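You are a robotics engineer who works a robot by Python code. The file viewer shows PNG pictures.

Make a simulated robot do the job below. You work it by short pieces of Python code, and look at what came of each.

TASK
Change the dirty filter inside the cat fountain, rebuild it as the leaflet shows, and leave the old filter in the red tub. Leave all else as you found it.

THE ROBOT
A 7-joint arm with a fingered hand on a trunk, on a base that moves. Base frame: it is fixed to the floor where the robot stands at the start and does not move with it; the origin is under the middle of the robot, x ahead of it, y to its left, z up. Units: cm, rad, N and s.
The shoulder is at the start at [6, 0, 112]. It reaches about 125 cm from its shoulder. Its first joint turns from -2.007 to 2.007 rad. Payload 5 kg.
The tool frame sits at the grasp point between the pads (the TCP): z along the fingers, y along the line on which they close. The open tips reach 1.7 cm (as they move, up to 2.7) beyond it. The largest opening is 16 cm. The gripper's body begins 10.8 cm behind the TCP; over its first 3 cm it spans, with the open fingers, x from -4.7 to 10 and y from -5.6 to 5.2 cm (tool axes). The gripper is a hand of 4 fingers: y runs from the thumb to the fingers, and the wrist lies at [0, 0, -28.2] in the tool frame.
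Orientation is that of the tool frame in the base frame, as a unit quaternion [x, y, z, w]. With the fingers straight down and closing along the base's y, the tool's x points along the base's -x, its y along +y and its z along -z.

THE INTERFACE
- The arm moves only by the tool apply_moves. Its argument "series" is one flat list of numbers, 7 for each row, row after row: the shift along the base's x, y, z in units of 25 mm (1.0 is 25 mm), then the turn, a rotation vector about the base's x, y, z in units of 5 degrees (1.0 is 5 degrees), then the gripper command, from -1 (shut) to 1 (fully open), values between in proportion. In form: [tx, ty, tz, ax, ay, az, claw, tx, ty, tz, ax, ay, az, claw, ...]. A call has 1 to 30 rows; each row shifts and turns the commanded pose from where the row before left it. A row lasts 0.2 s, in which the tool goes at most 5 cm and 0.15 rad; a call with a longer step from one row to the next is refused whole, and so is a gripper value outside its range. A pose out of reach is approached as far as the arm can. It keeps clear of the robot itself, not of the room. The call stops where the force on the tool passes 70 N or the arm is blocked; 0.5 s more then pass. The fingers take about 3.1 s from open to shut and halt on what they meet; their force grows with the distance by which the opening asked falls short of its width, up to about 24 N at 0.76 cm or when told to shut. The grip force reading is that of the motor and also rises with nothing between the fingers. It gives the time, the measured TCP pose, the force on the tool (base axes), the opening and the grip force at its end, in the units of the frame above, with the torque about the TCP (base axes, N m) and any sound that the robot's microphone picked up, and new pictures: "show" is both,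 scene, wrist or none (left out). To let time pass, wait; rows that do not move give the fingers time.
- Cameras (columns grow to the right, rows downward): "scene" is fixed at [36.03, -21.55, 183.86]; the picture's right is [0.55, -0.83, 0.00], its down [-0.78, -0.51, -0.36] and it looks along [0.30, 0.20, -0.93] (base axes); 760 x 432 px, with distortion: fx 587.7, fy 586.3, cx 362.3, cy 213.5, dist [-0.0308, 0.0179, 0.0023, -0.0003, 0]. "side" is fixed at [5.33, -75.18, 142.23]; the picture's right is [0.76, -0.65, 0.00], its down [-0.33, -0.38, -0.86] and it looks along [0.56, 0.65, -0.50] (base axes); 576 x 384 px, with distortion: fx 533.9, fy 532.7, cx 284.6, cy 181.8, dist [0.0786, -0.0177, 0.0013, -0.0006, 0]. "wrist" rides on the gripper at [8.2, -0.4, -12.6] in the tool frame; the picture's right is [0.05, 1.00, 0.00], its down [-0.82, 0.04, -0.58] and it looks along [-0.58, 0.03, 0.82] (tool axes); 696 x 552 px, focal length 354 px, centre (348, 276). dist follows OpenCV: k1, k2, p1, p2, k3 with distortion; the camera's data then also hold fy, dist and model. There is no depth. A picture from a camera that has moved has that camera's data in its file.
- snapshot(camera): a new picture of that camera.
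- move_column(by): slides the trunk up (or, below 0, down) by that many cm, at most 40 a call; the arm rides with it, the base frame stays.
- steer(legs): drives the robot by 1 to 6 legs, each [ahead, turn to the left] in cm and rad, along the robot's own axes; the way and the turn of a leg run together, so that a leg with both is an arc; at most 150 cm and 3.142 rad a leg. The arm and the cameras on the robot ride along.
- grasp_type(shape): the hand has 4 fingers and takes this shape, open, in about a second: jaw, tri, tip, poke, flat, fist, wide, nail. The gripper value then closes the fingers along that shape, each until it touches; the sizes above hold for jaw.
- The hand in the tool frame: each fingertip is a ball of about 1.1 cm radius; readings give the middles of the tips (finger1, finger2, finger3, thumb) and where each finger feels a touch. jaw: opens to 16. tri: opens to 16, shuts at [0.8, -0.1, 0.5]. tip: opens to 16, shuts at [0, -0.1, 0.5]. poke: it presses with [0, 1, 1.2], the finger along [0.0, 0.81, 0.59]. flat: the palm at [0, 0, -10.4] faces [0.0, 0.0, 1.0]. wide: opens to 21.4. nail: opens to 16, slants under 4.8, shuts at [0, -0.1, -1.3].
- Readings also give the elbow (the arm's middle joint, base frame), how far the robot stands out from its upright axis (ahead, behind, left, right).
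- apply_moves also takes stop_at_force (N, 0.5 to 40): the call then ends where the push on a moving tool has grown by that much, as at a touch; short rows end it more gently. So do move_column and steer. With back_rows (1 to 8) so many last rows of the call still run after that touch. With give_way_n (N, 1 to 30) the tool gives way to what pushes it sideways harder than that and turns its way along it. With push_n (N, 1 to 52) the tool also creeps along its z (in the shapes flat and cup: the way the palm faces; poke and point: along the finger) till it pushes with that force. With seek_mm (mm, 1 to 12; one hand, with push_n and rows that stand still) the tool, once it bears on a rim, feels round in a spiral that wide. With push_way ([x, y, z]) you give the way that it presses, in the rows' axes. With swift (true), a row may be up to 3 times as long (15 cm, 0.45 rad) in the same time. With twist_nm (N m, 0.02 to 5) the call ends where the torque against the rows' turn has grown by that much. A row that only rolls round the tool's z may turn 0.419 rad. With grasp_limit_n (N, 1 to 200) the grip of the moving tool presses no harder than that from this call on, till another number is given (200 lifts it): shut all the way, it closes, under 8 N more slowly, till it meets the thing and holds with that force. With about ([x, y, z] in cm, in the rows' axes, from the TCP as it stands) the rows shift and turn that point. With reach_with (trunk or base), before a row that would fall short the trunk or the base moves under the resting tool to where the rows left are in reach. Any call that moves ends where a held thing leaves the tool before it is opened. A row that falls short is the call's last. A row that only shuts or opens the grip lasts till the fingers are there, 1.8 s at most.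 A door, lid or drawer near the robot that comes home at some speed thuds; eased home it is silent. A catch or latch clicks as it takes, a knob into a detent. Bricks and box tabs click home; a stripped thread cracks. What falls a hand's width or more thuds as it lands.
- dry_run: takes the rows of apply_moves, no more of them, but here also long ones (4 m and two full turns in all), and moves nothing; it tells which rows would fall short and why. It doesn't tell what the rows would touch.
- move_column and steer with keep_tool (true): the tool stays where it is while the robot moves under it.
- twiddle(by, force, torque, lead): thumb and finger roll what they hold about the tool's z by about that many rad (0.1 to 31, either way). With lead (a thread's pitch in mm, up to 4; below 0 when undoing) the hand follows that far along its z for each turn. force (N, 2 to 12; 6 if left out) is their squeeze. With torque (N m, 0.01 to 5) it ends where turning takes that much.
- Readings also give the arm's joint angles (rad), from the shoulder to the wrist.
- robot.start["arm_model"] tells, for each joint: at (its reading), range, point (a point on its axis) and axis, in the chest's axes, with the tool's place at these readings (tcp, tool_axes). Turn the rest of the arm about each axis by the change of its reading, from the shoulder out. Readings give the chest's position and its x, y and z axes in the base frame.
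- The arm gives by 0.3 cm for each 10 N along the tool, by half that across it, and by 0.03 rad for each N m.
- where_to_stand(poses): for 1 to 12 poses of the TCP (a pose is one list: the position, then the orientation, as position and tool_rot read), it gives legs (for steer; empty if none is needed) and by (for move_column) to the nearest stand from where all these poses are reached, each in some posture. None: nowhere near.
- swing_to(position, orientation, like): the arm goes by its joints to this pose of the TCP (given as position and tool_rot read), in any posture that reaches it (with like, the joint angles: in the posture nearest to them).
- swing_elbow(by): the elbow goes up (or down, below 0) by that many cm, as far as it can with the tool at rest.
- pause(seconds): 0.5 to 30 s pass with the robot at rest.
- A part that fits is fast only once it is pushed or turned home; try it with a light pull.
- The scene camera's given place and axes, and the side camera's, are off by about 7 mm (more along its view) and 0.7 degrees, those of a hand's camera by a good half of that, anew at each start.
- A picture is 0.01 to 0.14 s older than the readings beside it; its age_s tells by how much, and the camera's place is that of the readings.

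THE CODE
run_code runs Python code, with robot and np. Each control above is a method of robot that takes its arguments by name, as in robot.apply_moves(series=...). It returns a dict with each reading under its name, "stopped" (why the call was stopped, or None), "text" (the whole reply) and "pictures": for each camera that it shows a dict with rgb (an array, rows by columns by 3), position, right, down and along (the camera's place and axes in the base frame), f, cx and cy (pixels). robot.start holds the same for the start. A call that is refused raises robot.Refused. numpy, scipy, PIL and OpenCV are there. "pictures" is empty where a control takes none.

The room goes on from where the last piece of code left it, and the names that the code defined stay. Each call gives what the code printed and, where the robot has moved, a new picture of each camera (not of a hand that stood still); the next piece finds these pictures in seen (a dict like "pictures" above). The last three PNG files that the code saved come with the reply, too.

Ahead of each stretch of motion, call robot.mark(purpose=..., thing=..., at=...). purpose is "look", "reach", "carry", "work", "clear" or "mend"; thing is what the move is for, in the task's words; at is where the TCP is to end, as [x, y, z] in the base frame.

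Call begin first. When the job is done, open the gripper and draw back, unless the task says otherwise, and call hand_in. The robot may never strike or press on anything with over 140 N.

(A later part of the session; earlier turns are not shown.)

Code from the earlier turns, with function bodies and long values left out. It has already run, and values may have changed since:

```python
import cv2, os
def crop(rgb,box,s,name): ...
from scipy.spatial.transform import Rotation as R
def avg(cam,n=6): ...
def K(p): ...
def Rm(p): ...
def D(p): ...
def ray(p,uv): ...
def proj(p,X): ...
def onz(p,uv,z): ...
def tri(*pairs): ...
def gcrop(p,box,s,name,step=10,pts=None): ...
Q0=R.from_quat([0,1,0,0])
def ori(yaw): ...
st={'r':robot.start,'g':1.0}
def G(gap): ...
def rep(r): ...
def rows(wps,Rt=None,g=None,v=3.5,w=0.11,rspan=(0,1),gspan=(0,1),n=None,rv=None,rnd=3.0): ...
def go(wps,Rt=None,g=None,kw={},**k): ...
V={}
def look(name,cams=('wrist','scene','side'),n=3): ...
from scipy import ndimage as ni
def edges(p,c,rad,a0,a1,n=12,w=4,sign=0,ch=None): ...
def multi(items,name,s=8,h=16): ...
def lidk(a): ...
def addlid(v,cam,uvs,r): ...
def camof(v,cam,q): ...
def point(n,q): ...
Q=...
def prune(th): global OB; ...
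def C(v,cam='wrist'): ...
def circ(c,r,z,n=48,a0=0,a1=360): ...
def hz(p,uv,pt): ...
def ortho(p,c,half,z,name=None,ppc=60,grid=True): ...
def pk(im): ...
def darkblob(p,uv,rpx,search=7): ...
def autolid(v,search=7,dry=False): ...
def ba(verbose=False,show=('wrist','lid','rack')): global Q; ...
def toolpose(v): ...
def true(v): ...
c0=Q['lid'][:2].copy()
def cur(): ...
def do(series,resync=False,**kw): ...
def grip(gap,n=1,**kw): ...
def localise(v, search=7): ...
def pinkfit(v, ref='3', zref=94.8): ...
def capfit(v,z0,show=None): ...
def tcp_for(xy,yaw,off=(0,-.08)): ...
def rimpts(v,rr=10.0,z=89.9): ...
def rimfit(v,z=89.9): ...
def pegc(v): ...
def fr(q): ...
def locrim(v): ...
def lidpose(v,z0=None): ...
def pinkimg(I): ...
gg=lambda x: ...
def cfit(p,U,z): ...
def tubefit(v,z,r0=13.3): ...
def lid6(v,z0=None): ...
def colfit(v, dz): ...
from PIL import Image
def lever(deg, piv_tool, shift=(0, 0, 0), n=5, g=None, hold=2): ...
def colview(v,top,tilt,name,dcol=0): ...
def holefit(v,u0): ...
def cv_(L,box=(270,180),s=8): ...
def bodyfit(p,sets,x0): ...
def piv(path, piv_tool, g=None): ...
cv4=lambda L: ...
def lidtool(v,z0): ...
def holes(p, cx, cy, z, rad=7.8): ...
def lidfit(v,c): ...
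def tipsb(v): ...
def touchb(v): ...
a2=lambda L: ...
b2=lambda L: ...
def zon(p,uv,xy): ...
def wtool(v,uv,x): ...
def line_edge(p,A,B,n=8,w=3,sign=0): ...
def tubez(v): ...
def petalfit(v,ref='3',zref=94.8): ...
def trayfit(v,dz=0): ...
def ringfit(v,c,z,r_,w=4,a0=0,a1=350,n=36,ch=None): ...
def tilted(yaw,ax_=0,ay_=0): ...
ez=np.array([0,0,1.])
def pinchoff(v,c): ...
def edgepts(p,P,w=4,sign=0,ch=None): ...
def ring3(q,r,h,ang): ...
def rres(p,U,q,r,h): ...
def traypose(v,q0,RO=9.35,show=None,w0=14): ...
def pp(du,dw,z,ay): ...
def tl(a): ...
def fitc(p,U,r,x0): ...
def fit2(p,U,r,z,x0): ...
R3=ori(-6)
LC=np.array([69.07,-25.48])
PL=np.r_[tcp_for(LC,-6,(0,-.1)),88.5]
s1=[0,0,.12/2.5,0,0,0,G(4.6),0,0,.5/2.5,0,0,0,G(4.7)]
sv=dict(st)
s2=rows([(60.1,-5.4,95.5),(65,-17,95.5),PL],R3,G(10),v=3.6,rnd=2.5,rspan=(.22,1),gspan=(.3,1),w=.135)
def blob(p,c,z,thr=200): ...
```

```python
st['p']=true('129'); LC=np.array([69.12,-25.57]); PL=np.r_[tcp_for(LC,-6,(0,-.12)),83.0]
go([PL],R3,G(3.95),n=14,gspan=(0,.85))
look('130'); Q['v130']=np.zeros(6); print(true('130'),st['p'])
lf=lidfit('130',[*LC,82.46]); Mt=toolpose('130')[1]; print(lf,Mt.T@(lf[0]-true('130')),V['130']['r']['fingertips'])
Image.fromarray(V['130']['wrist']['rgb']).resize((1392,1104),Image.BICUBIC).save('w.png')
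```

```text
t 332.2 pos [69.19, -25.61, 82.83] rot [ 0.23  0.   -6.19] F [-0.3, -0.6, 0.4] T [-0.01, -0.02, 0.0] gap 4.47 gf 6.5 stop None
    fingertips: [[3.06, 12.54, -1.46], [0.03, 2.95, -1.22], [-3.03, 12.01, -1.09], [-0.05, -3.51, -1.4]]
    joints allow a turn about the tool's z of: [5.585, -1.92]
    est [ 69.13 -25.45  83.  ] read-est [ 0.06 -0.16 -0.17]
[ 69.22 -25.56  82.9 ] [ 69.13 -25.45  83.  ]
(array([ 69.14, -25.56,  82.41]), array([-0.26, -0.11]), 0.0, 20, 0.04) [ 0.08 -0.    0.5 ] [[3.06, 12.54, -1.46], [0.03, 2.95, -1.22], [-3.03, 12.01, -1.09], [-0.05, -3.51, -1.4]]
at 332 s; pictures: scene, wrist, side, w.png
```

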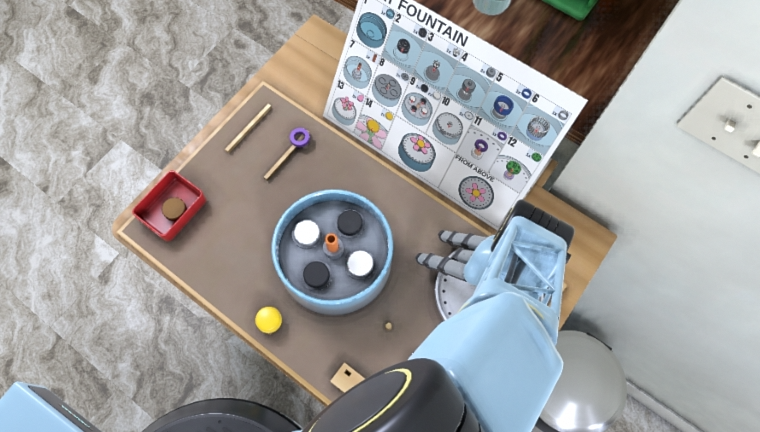

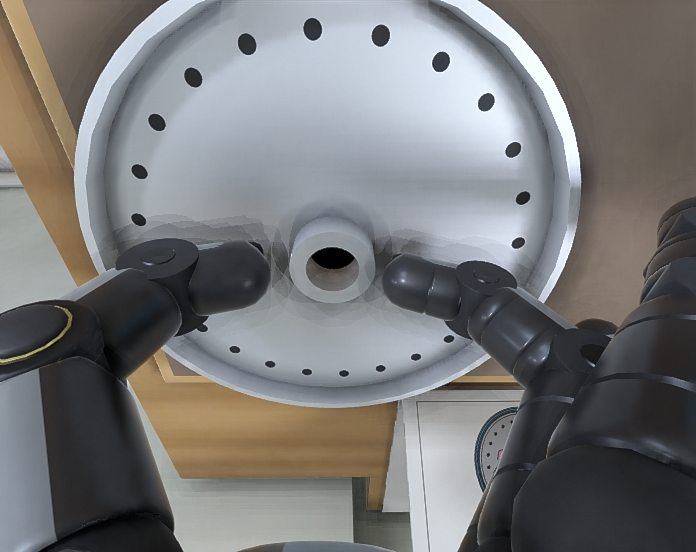

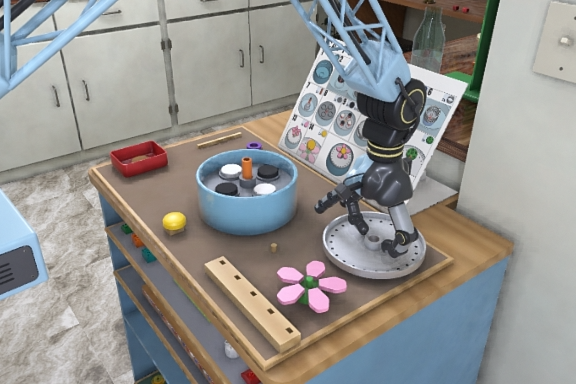

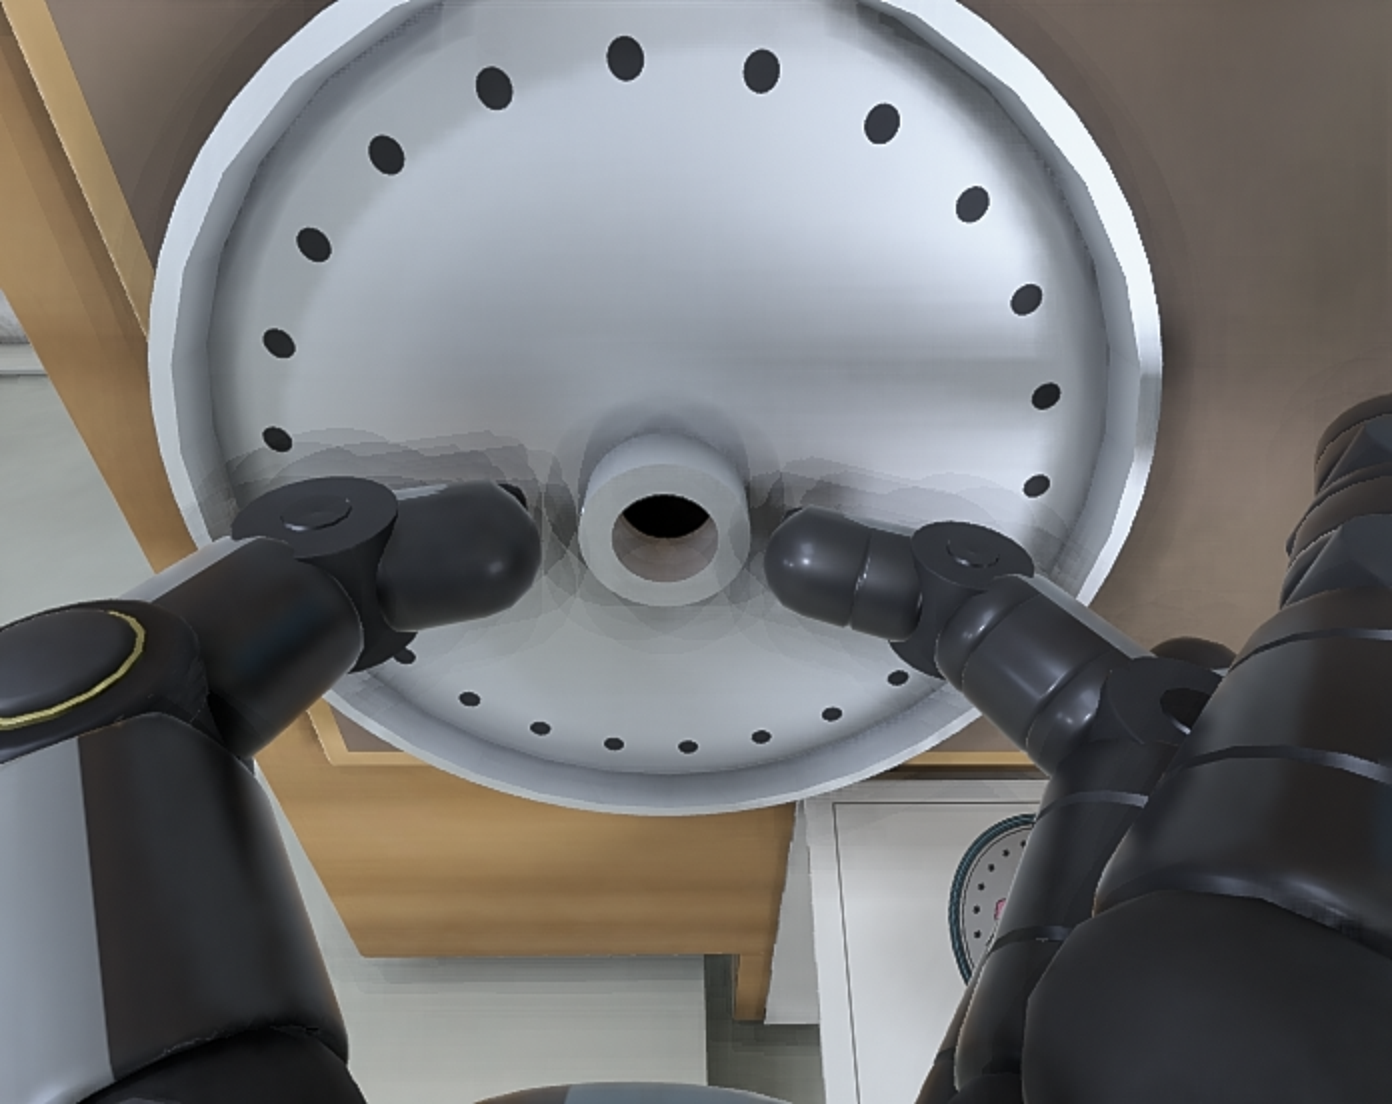

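```python
st['p']=true('130'); d=Mt@np.array([.08,.12,0])
s=[d[0]/2.5,d[1]/2.5,-.25/2.5,0,0,0,G(3.95)]+[0,0,-.15/2.5,0,0,0,G(3.95)]*5
r=do(s,stop_at_force=3.5)
look('131',cams=('wrist',),n=1); Q['v131']=np.zeros(6); lf=lidfit('131',[*LC,82.42]); Mt=toolpose('131')[1]; lt=Mt.T@(lf[0]-true('131')); print(lf,lt)
if lt[2]<0.0 and abs(lt[0])<.2:
    robot.mark(purpose='carry',thing='lid',at=[59.9,0.85,90.3])
    do([0,0,-.05/2.5,0,0,0,-1]+[0,0,.3/2.5,0,0,0,-1,0,0,.6/2.5,0,0,0,-1,0,0,.6/2.5,0,0,0,-1,0,0,.3/2.5,0,0,0,-1])
    look('132'); Q['v132']=np.zeros(6); lf=lidfit('132',[*LC,true('132')[2]+.18]); Mt=toolpose('132')[1]; print(lf,Mt.T@(lf[0]-true('132')))
    Image.fromarray(V['132']['wrist']['rgb']).resize((1392,1104),Image.BICUBIC).save('w.png')
```

```text
t 334.2 pos [69.08, -25.41, 82.23] rot [ 0.23  0.   -6.19] F [-0.8, 0.8, 0.7] T [0.0, 0.0, -0.01] gap 3.98 gf 0.1 stop stopped in row 6: the force on the tool changed by as much as was asked; the commanded pose now lies on the row's line, as far along as the tool got
    fingertips: [[3.06, 12.54, -1.46], [0.03, 2.95, -1.22], [-3.03, 12.4, -1.49], [-0.05, -3.32, -1.36]]
    touch: [-, [-0.48, 2.41, -0.12], -, [0.0, -3.3, -0.17]]
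    joints allow a turn about the tool's z of: [5.585, -1.92]
    stopped in row 6: the force on the tool changed by as much as was asked; the commanded pose now lies on the row's line, as far along as the tool got
    est [ 69.08 -25.41  82.23] read-est [0. 0. 0.]
(array([ 69.05, -25.66,  82.48]), array([-0.21, -0.15]), -0.0, 20, 0.05) [ 0.03 -0.21 -0.22]
t 335.7 pos [69.15, -25.32, 83.85] rot [ 0.23  0.   -6.19] F [-0.2, -0.1, -1.8] T [0.01, 0.0, -0.01] gap 2.32 gf 24.2 stop None
    fingertips: [[3.01, 10.84, -0.15], [0.01, 2.06, -1.2], [-2.99, 10.83, -0.38], [-0.03, -2.66, -1.33]]
    touch: [-, [-0.34, 1.4, -0.27], -, [0.14, -1.85, -0.04]]
    joints allow a turn about the tool's z of: [5.585, -1.92]
    est [ 69.08 -25.41  83.98] read-est [ 0.07  0.09 -0.13]
(array([ 69.21, -25.55,  83.17]), array([ 1.79, -0.46]), -0.7, 19, 0.05) [-0.03 -0.23  0.78]
at 336 s; pictures: scene, wrist, side, w.png
```

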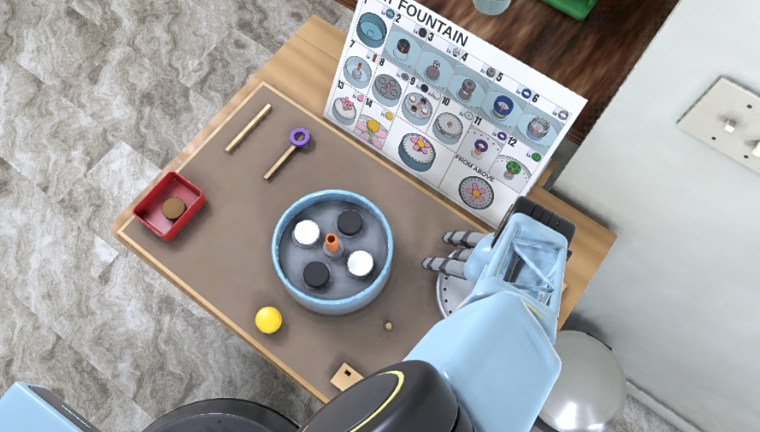

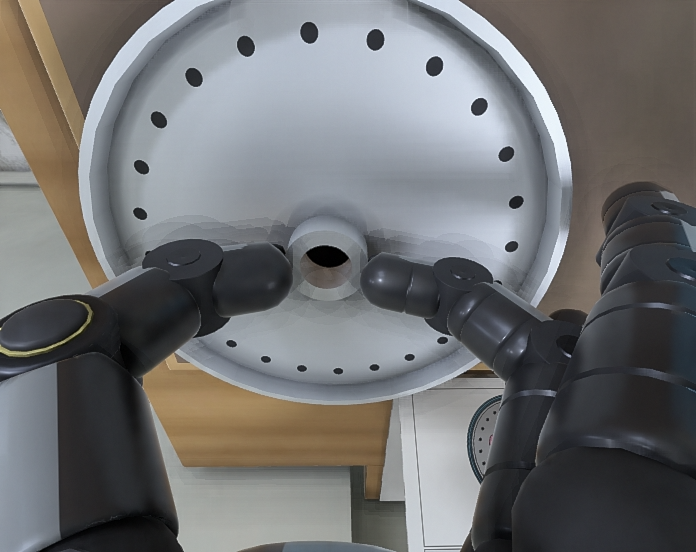

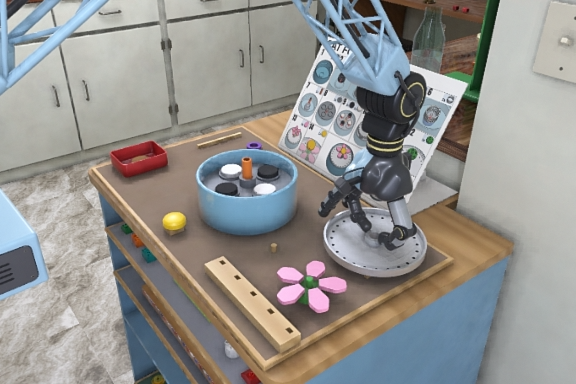

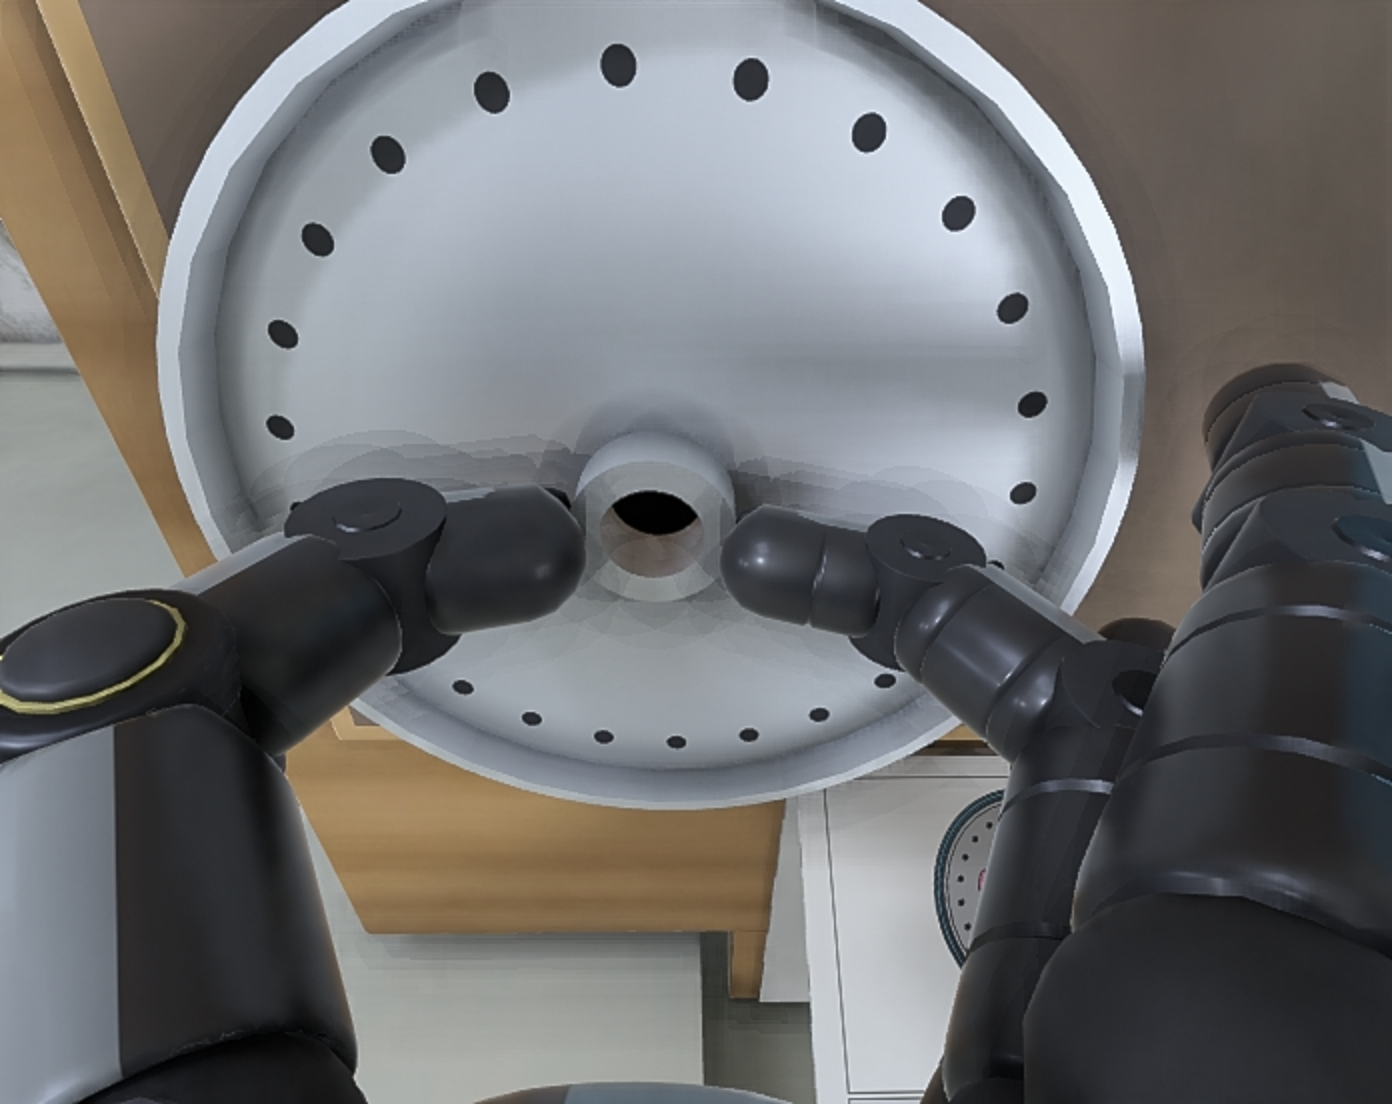

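```python
rep(robot.pause(seconds=0.8))
look('133'); Q['v133']=np.zeros(6); lf=lidfit('133',lf[0]); Mt=toolpose('133')[1]; print(lf,Mt.T@(lf[0]-true('133')))
Image.fromarray(V['133']['wrist']['rgb']).resize((1392,1104),Image.BICUBIC).save('w.png')
gcrop(C('133','side'),(305,170,445,290),8,'a.png',step=0)
```

```text
t 336.5 pos [69.16, -25.31, 83.83] rot [ 0.23  0.   -6.19] F [0.3, 0.4, -2.0] T [-0.02, 0.04, -0.03] gap 2.13 gf 23.8 stop None
    mean force: [0.05, 0.12, -1.54]
    fingertips: [[3.06, 9.6, 0.33], [0.01, 2.06, -1.2], [-2.94, 9.85, 0.42], [-0.03, -2.66, -1.33]]
    touch: [[2.75, 8.57, -0.14], [-0.19, 1.42, -0.3], [-2.69, 8.62, -0.2], [0.12, -1.89, 0.03]]
(array([ 69.21, -25.55,  83.06]), array([0.84, 0.06]), -0.7, 21, 0.04) [-0.02 -0.23  0.87]
at 336 s; pictures: scene, wrist, side, w.png, a.png
```

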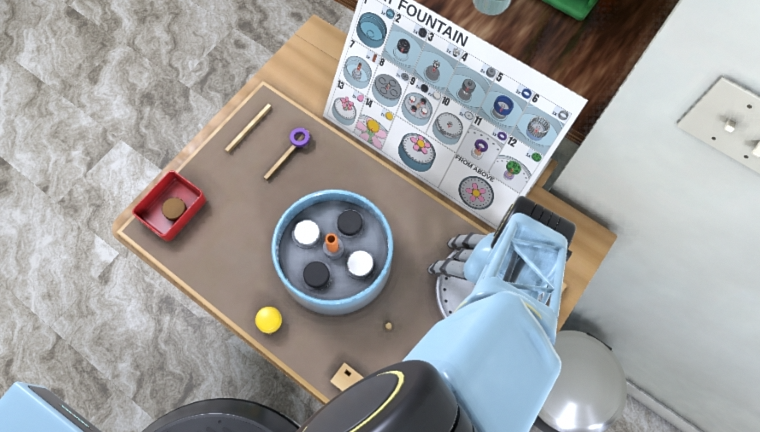

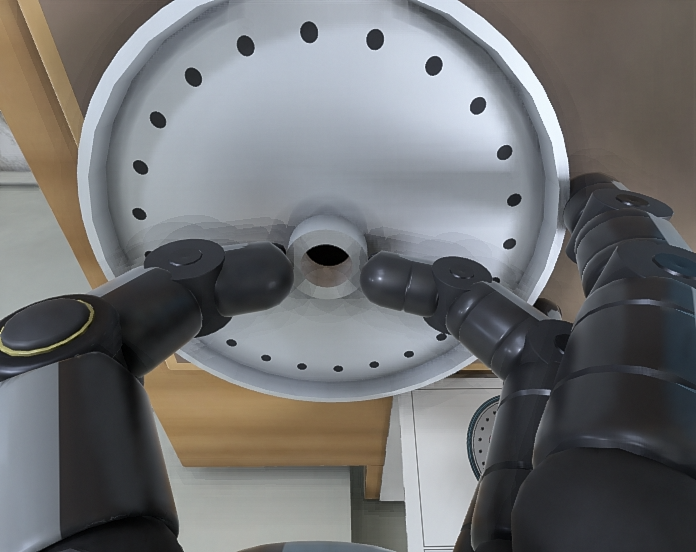

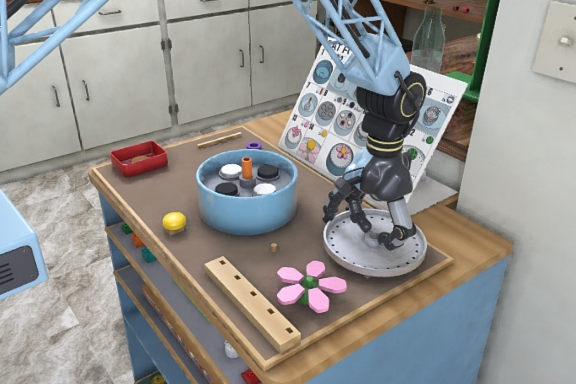

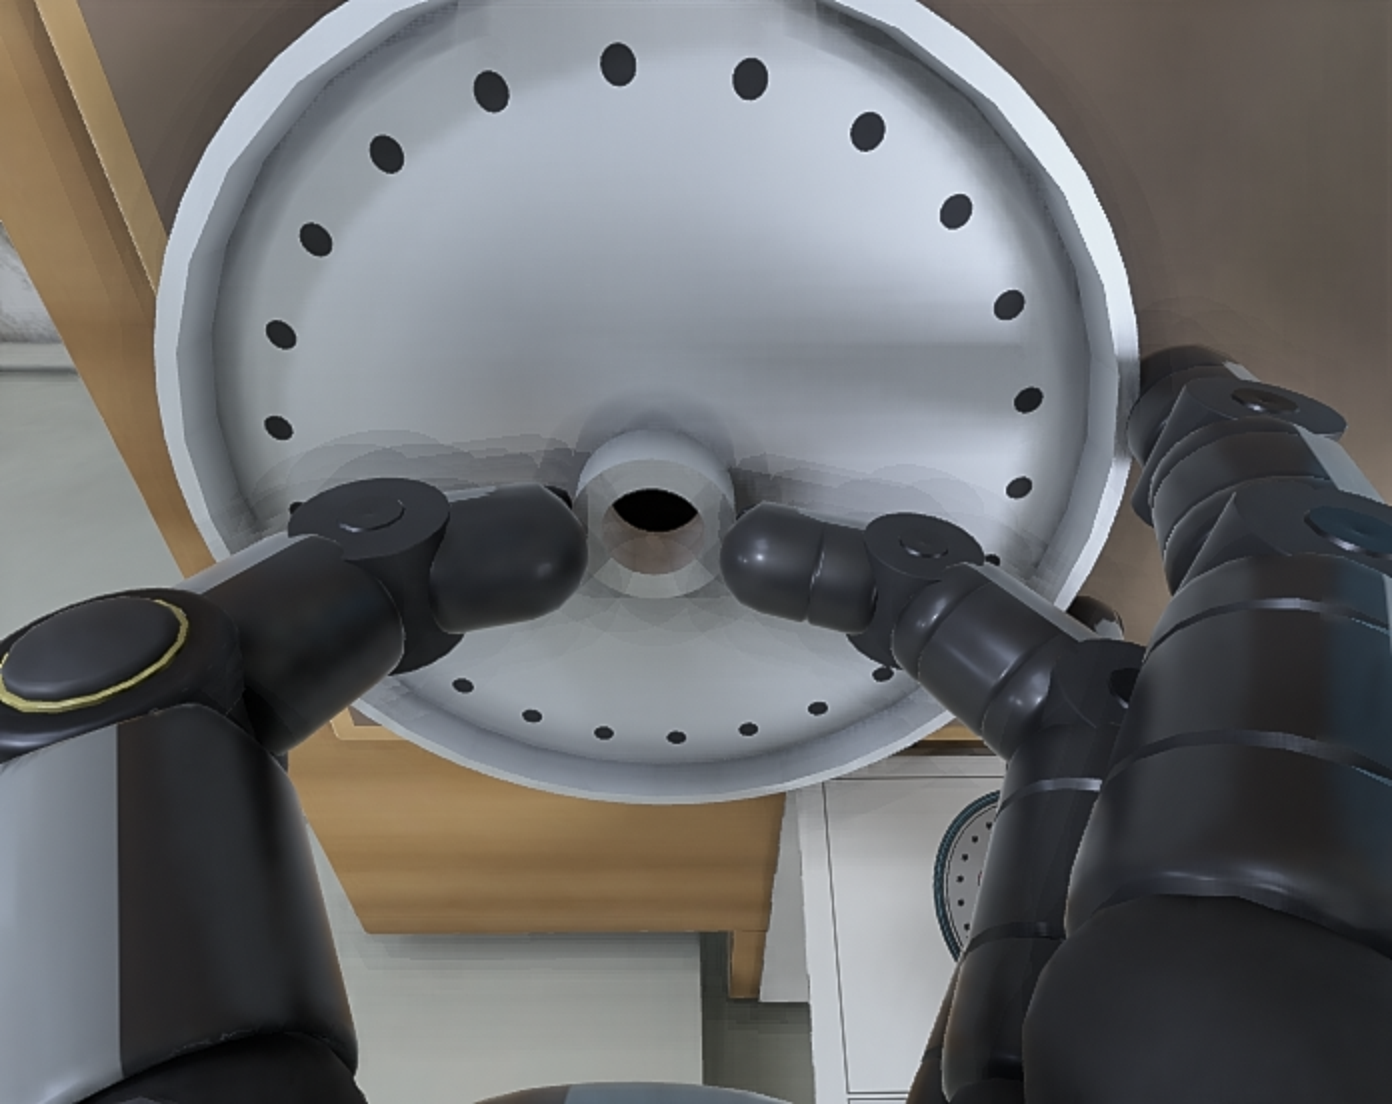

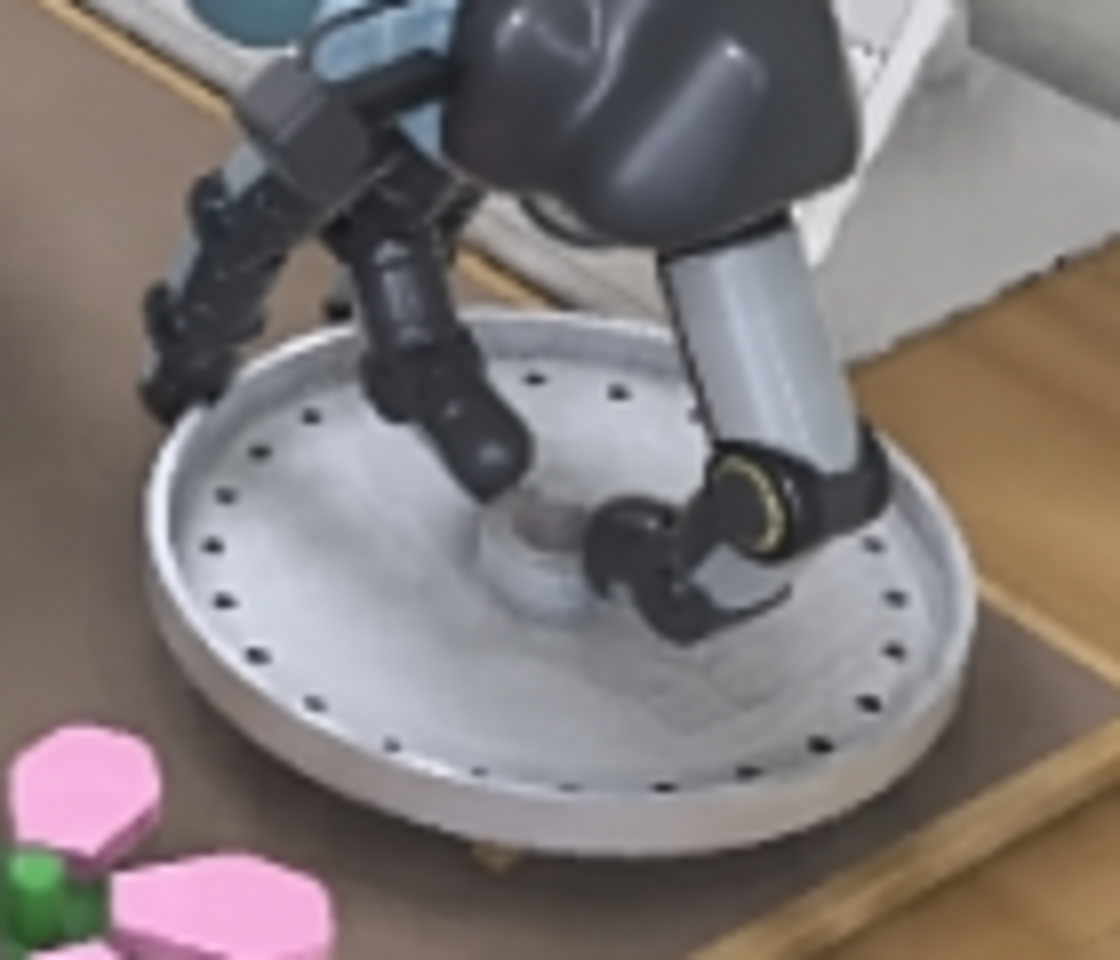

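```python
rep(robot.pause(seconds=1.5))
look('134',cams=('wrist',)); Q['v134']=np.zeros(6); lf=lidfit('134',lf[0]); Mt=toolpose('134')[1]; print(lf,np.round(Mt.T@(lf[0]-true('134')),3))
np.set_printoptions(precision=3)
for v in ('132','133','134'):
    l=lidfit(v,lf[0]); M_=toolpose(v)[1]; print(v,M_.T@(l[0]-true(v)),M_.T@R.from_rotvec([*l[1],0],degrees=True).apply([0,0,1]))
np.set_printoptions(precision=2)
```

```text
t 338.0 pos [69.16, -25.31, 83.83] rot [ 0.23  0.   -6.19] F [0.3, 0.2, -1.6] T [-0.01, 0.02, 0.0] gap 2.13 gf 24.2 stop None
    mean force: [0.05, 0.01, -1.63]
    fingertips: [[3.06, 9.6, 0.33], [0.01, 2.06, -1.2], [-2.94, 9.85, 0.42], [-0.03, -2.66, -1.33]]
    touch: [[2.76, 8.58, -0.34], [-0.35, 1.31, -0.29], [-2.69, 8.57, -0.19], [0.17, -1.91, 0.0]]
(array([ 69.21, -25.55,  83.05]), array([0.93, 0.23]), -0.7, 20, 0.04) [-0.01 -0.23  0.88]
132 [-0.027 -0.226  0.782] [ 0.006 -0.027 -1.   ]
133 [-0.018 -0.231  0.872] [-0.001 -0.009 -1.   ]
134 [-0.015 -0.234  0.877] [-0.004 -0.011 -1.   ]
at 338 s; pictures: scene, wrist, side
```

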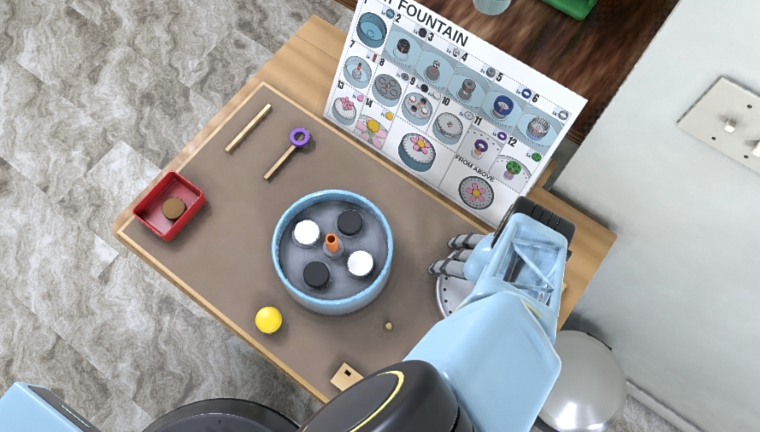

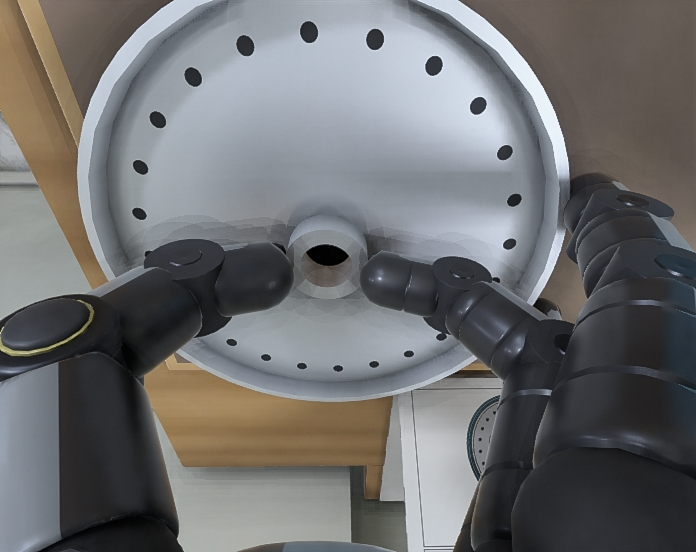

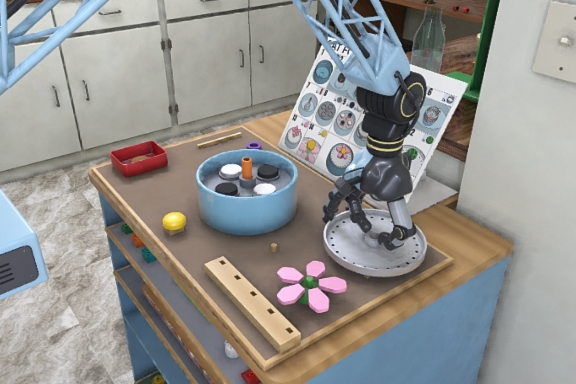

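```python
st['p']=true('134'); st['R']=R.from_matrix(toolpose('134')[1]); LID_T=toolpose('134')[1].T@(lf[0]-true('134'))
Rn=R.from_rotvec([-.4,-.2,0],degrees=True)*st['R']
Ptgt=np.array([59.90,0.72,93.55])-Rn.apply(LID_T); print(Ptgt)
go([(st['p'][0],st['p'][1],92.0),(65.5,-15.5,95.4),(Ptgt[0],Ptgt[1],95.4),Ptgt],Rn,None,v=2.2,rnd=3)
look('135'); Q['v135']=np.zeros(6); print(true('135'),st['p'])
lf=lidfit('135',true('135')+toolpose('135')[1]@LID_T); print(lf,toolpose('135')[1].T@(lf[0]-true('135')))
p=C('135'); gcrop(p,(285,215,375,305),11,'a.png',step=10,pts=np.r_[proj(p,circ(c0,.84,92.72,49)),proj(p,circ(c0,.63,92.72,49))])
q=np.r_[lf[0],lf[1]]
p=C('135','side'); gcrop(p,(185,115,310,215),9,'b.png',step=10,pts=proj(p,ring3(q,9.35,1.0,np.arange(0,360,10))))
p=C('135','scene'); gcrop(p,(260,170,405,320),7,'c.png',step=10,pts=proj(p,ring3(q,9.35,1.0,np.arange(0,360,10))))
```

```text
[59.91  0.96 94.43]
t 342.9 pos [59.81, 0.97, 94.43] rot [ 0.   -0.11 -6.19] F [0.2, -0.5, -0.7] T [0.0, 0.03, -0.01] gap 2.12 gf 24.3 stop None
    fingertips: [[3.06, 9.6, 0.33], [0.01, 2.06, -1.2], [-2.94, 9.85, 0.42], [-0.03, -2.66, -1.33]]
    touch: [[2.77, 8.62, -0.1], [-0.23, 1.44, -0.24], [-2.7, 8.64, -0.24], [0.2, -1.92, -0.08]]
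    joints allow a turn about the tool's z of: [5.411, -2.618]
    est [59.91  0.96 94.43] read-est [-0.1   0.01  0.  ]
[59.8   1.   94.43] [59.91  0.96 94.43]
(array([59.79,  0.77, 93.55]), array([ 0.69, -0.03]), -0.9, 20, 0.07) [-0.02 -0.23  0.88]
at 343 s; pictures: scene, wrist, side, a.png, b.png, c.png
```

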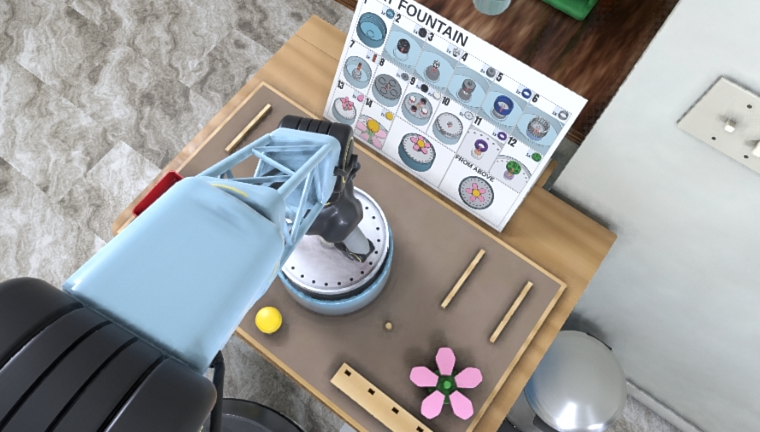

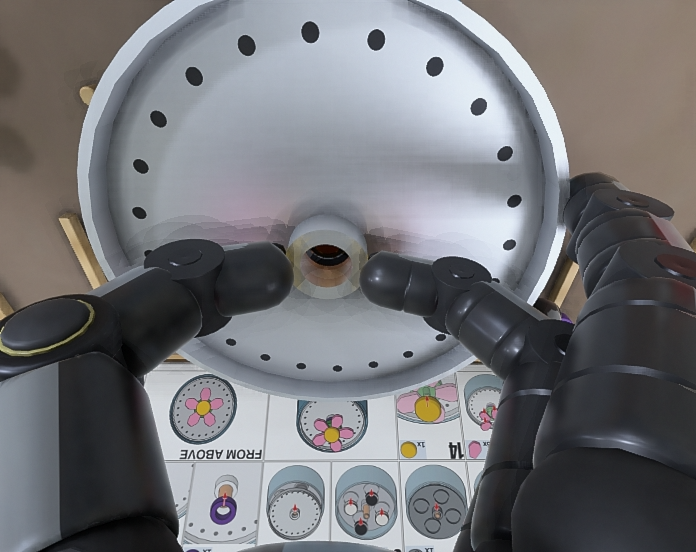

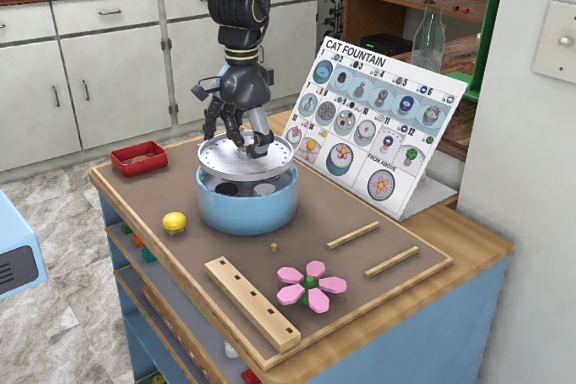

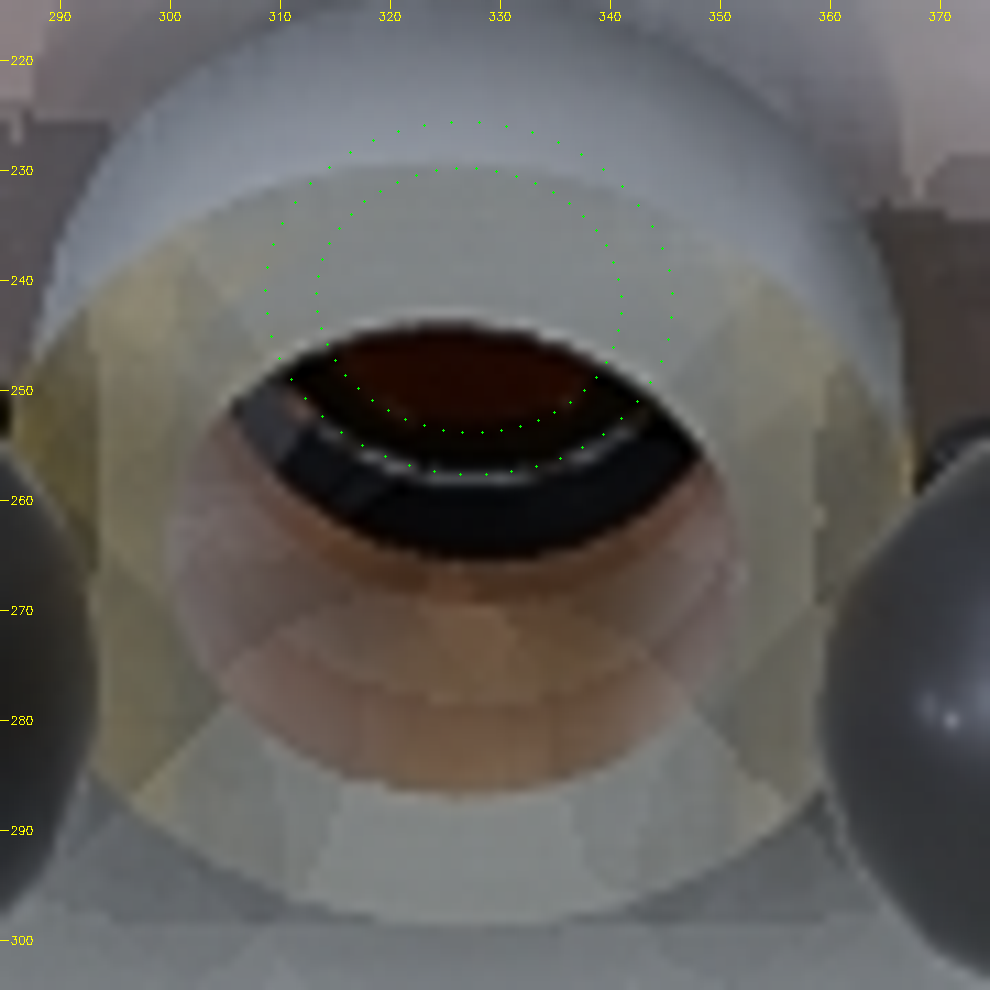

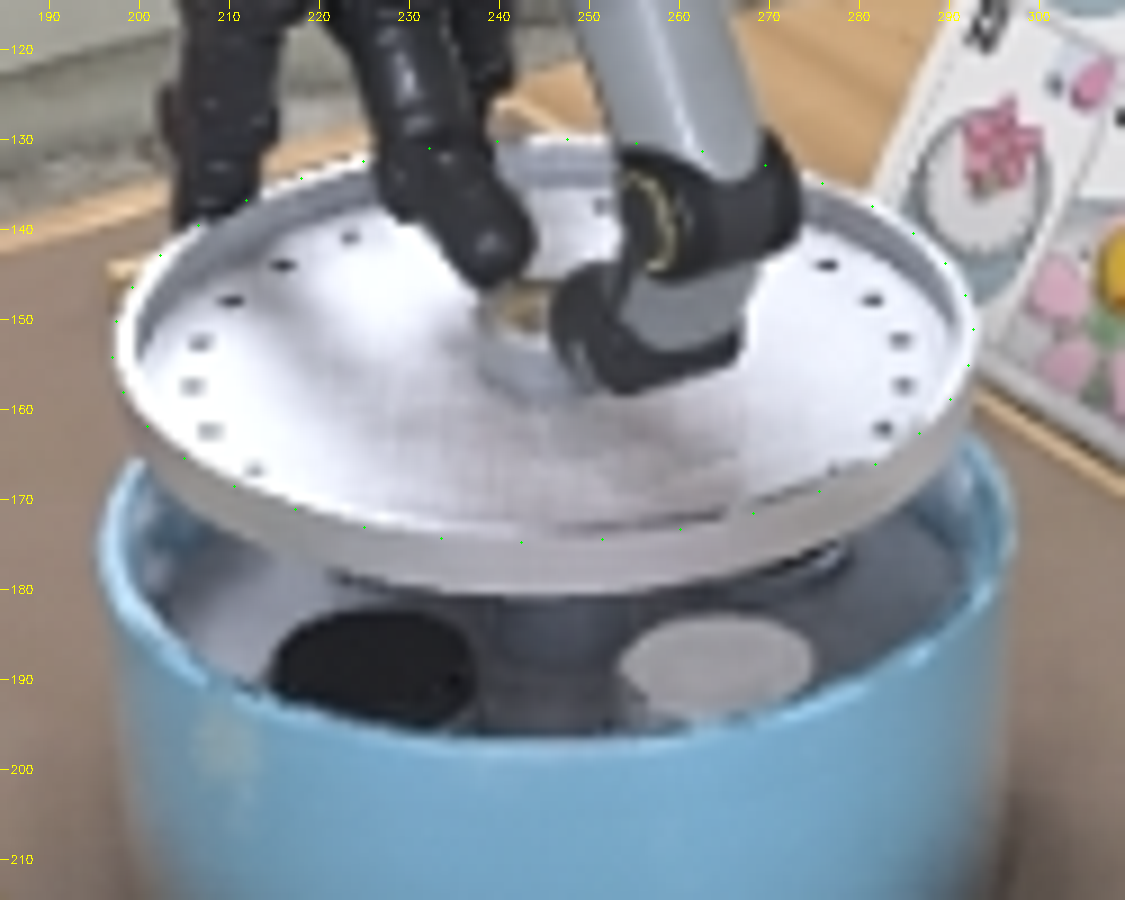

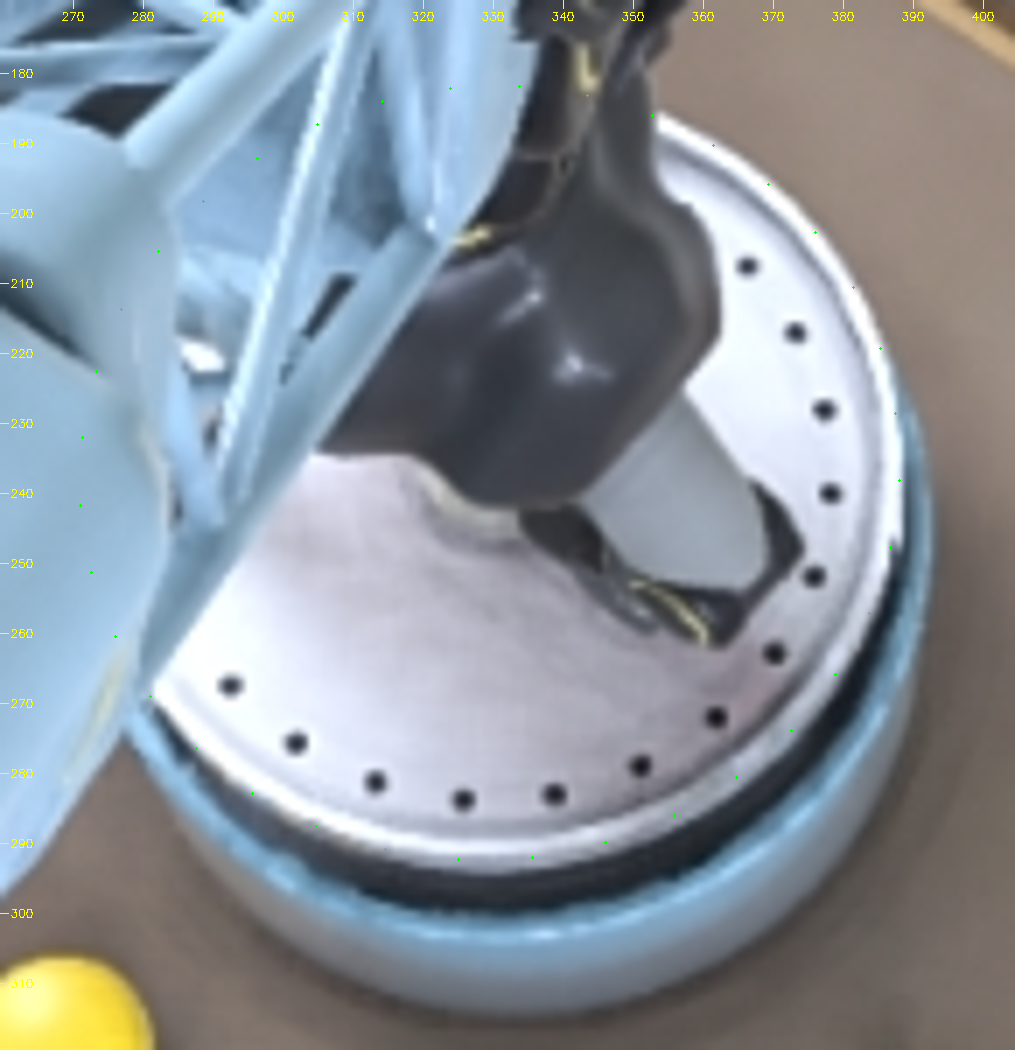

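```python
st['p']=true('135'); st['R']=R.from_matrix(toolpose('135')[1]); LID_T=toolpose('135')[1].T@(lf[0]-true('135'))
R0=st['R']; zs=[93.35,93.1,92.85,92.6,92.3,91.95,91.6,91.25,90.95,90.7,90.5,90.3,90.1,89.9]
path=[(np.array([59.89,.70,z]),R.from_rotvec([np.interp(z,[90.9,92.0],[1,0]),0,0],degrees=True)*R0) for z in zs]
do(piv(path,LID_T),stop_at_force=2.2)
look('136'); Q['v136']=np.zeros(6); print(true('136'),st['p'])
lf=lidfit('136',true('136')+toolpose('136')[1]@LID_T); print(lf,toolpose('136')[1].T@(lf[0]-true('136'))); print(tipsb('136'),touchb('136'))
gcrop(C('136','side'),(185,125,310,225),9,'b.png',step=0)
Image.fromarray(V['136']['wrist']['rgb']).resize((1392,1104),Image.BICUBIC).save('w.png')
```

```text
t 345.6 pos [60.0, 0.86, 91.83] rot [ 0.8  -0.46 -6.19] F [-0.2, 1.0, -1.8] T [0.02, -0.01, 0.02] gap 2.13 gf 23.7 stop stopped in row 11: the force on the tool changed by as much as was asked; the commanded pose now lies on the row's line, as far along as the tool got
    fingertips: [[3.06, 9.6, 0.33], [0.01, 2.06, -1.2], [-2.94, 9.85, 0.42], [-0.03, -2.66, -1.33]]
    touch: [[2.85, 8.56, -0.19], [-0.32, 1.45, -0.25], [-2.68, 8.66, -0.14], [0.18, -1.86, -0.05]]
    joints allow a turn about the tool's z of: [5.411, -2.618]
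    stopped in row 11: the force on the tool changed by as much as was asked; the commanded pose now lies on the row's line, as far along as the tool got
    est [60.    0.86 91.83] read-est [0. 0. 0.]
[59.97  0.88 91.85] [60.    0.86 91.83]
(array([59.97,  0.66, 90.96]), array([ 1.47, -0.41]), -0.9, 20, 0.08) [-0.02 -0.23  0.88]
[[57.96 10.76 91.63]
 [60.17  2.91 93.07]
 [63.95 10.36 91.59]
 [59.7  -1.79 93.14]] [array([58.05,  9.69, 92.14]), array([60.44,  2.28, 92.12]), array([63.56,  9.2 , 92.13]), array([59.59, -0.95, 91.87])]
at 346 s; pictures: scene, wrist, side, b.png, w.png
```

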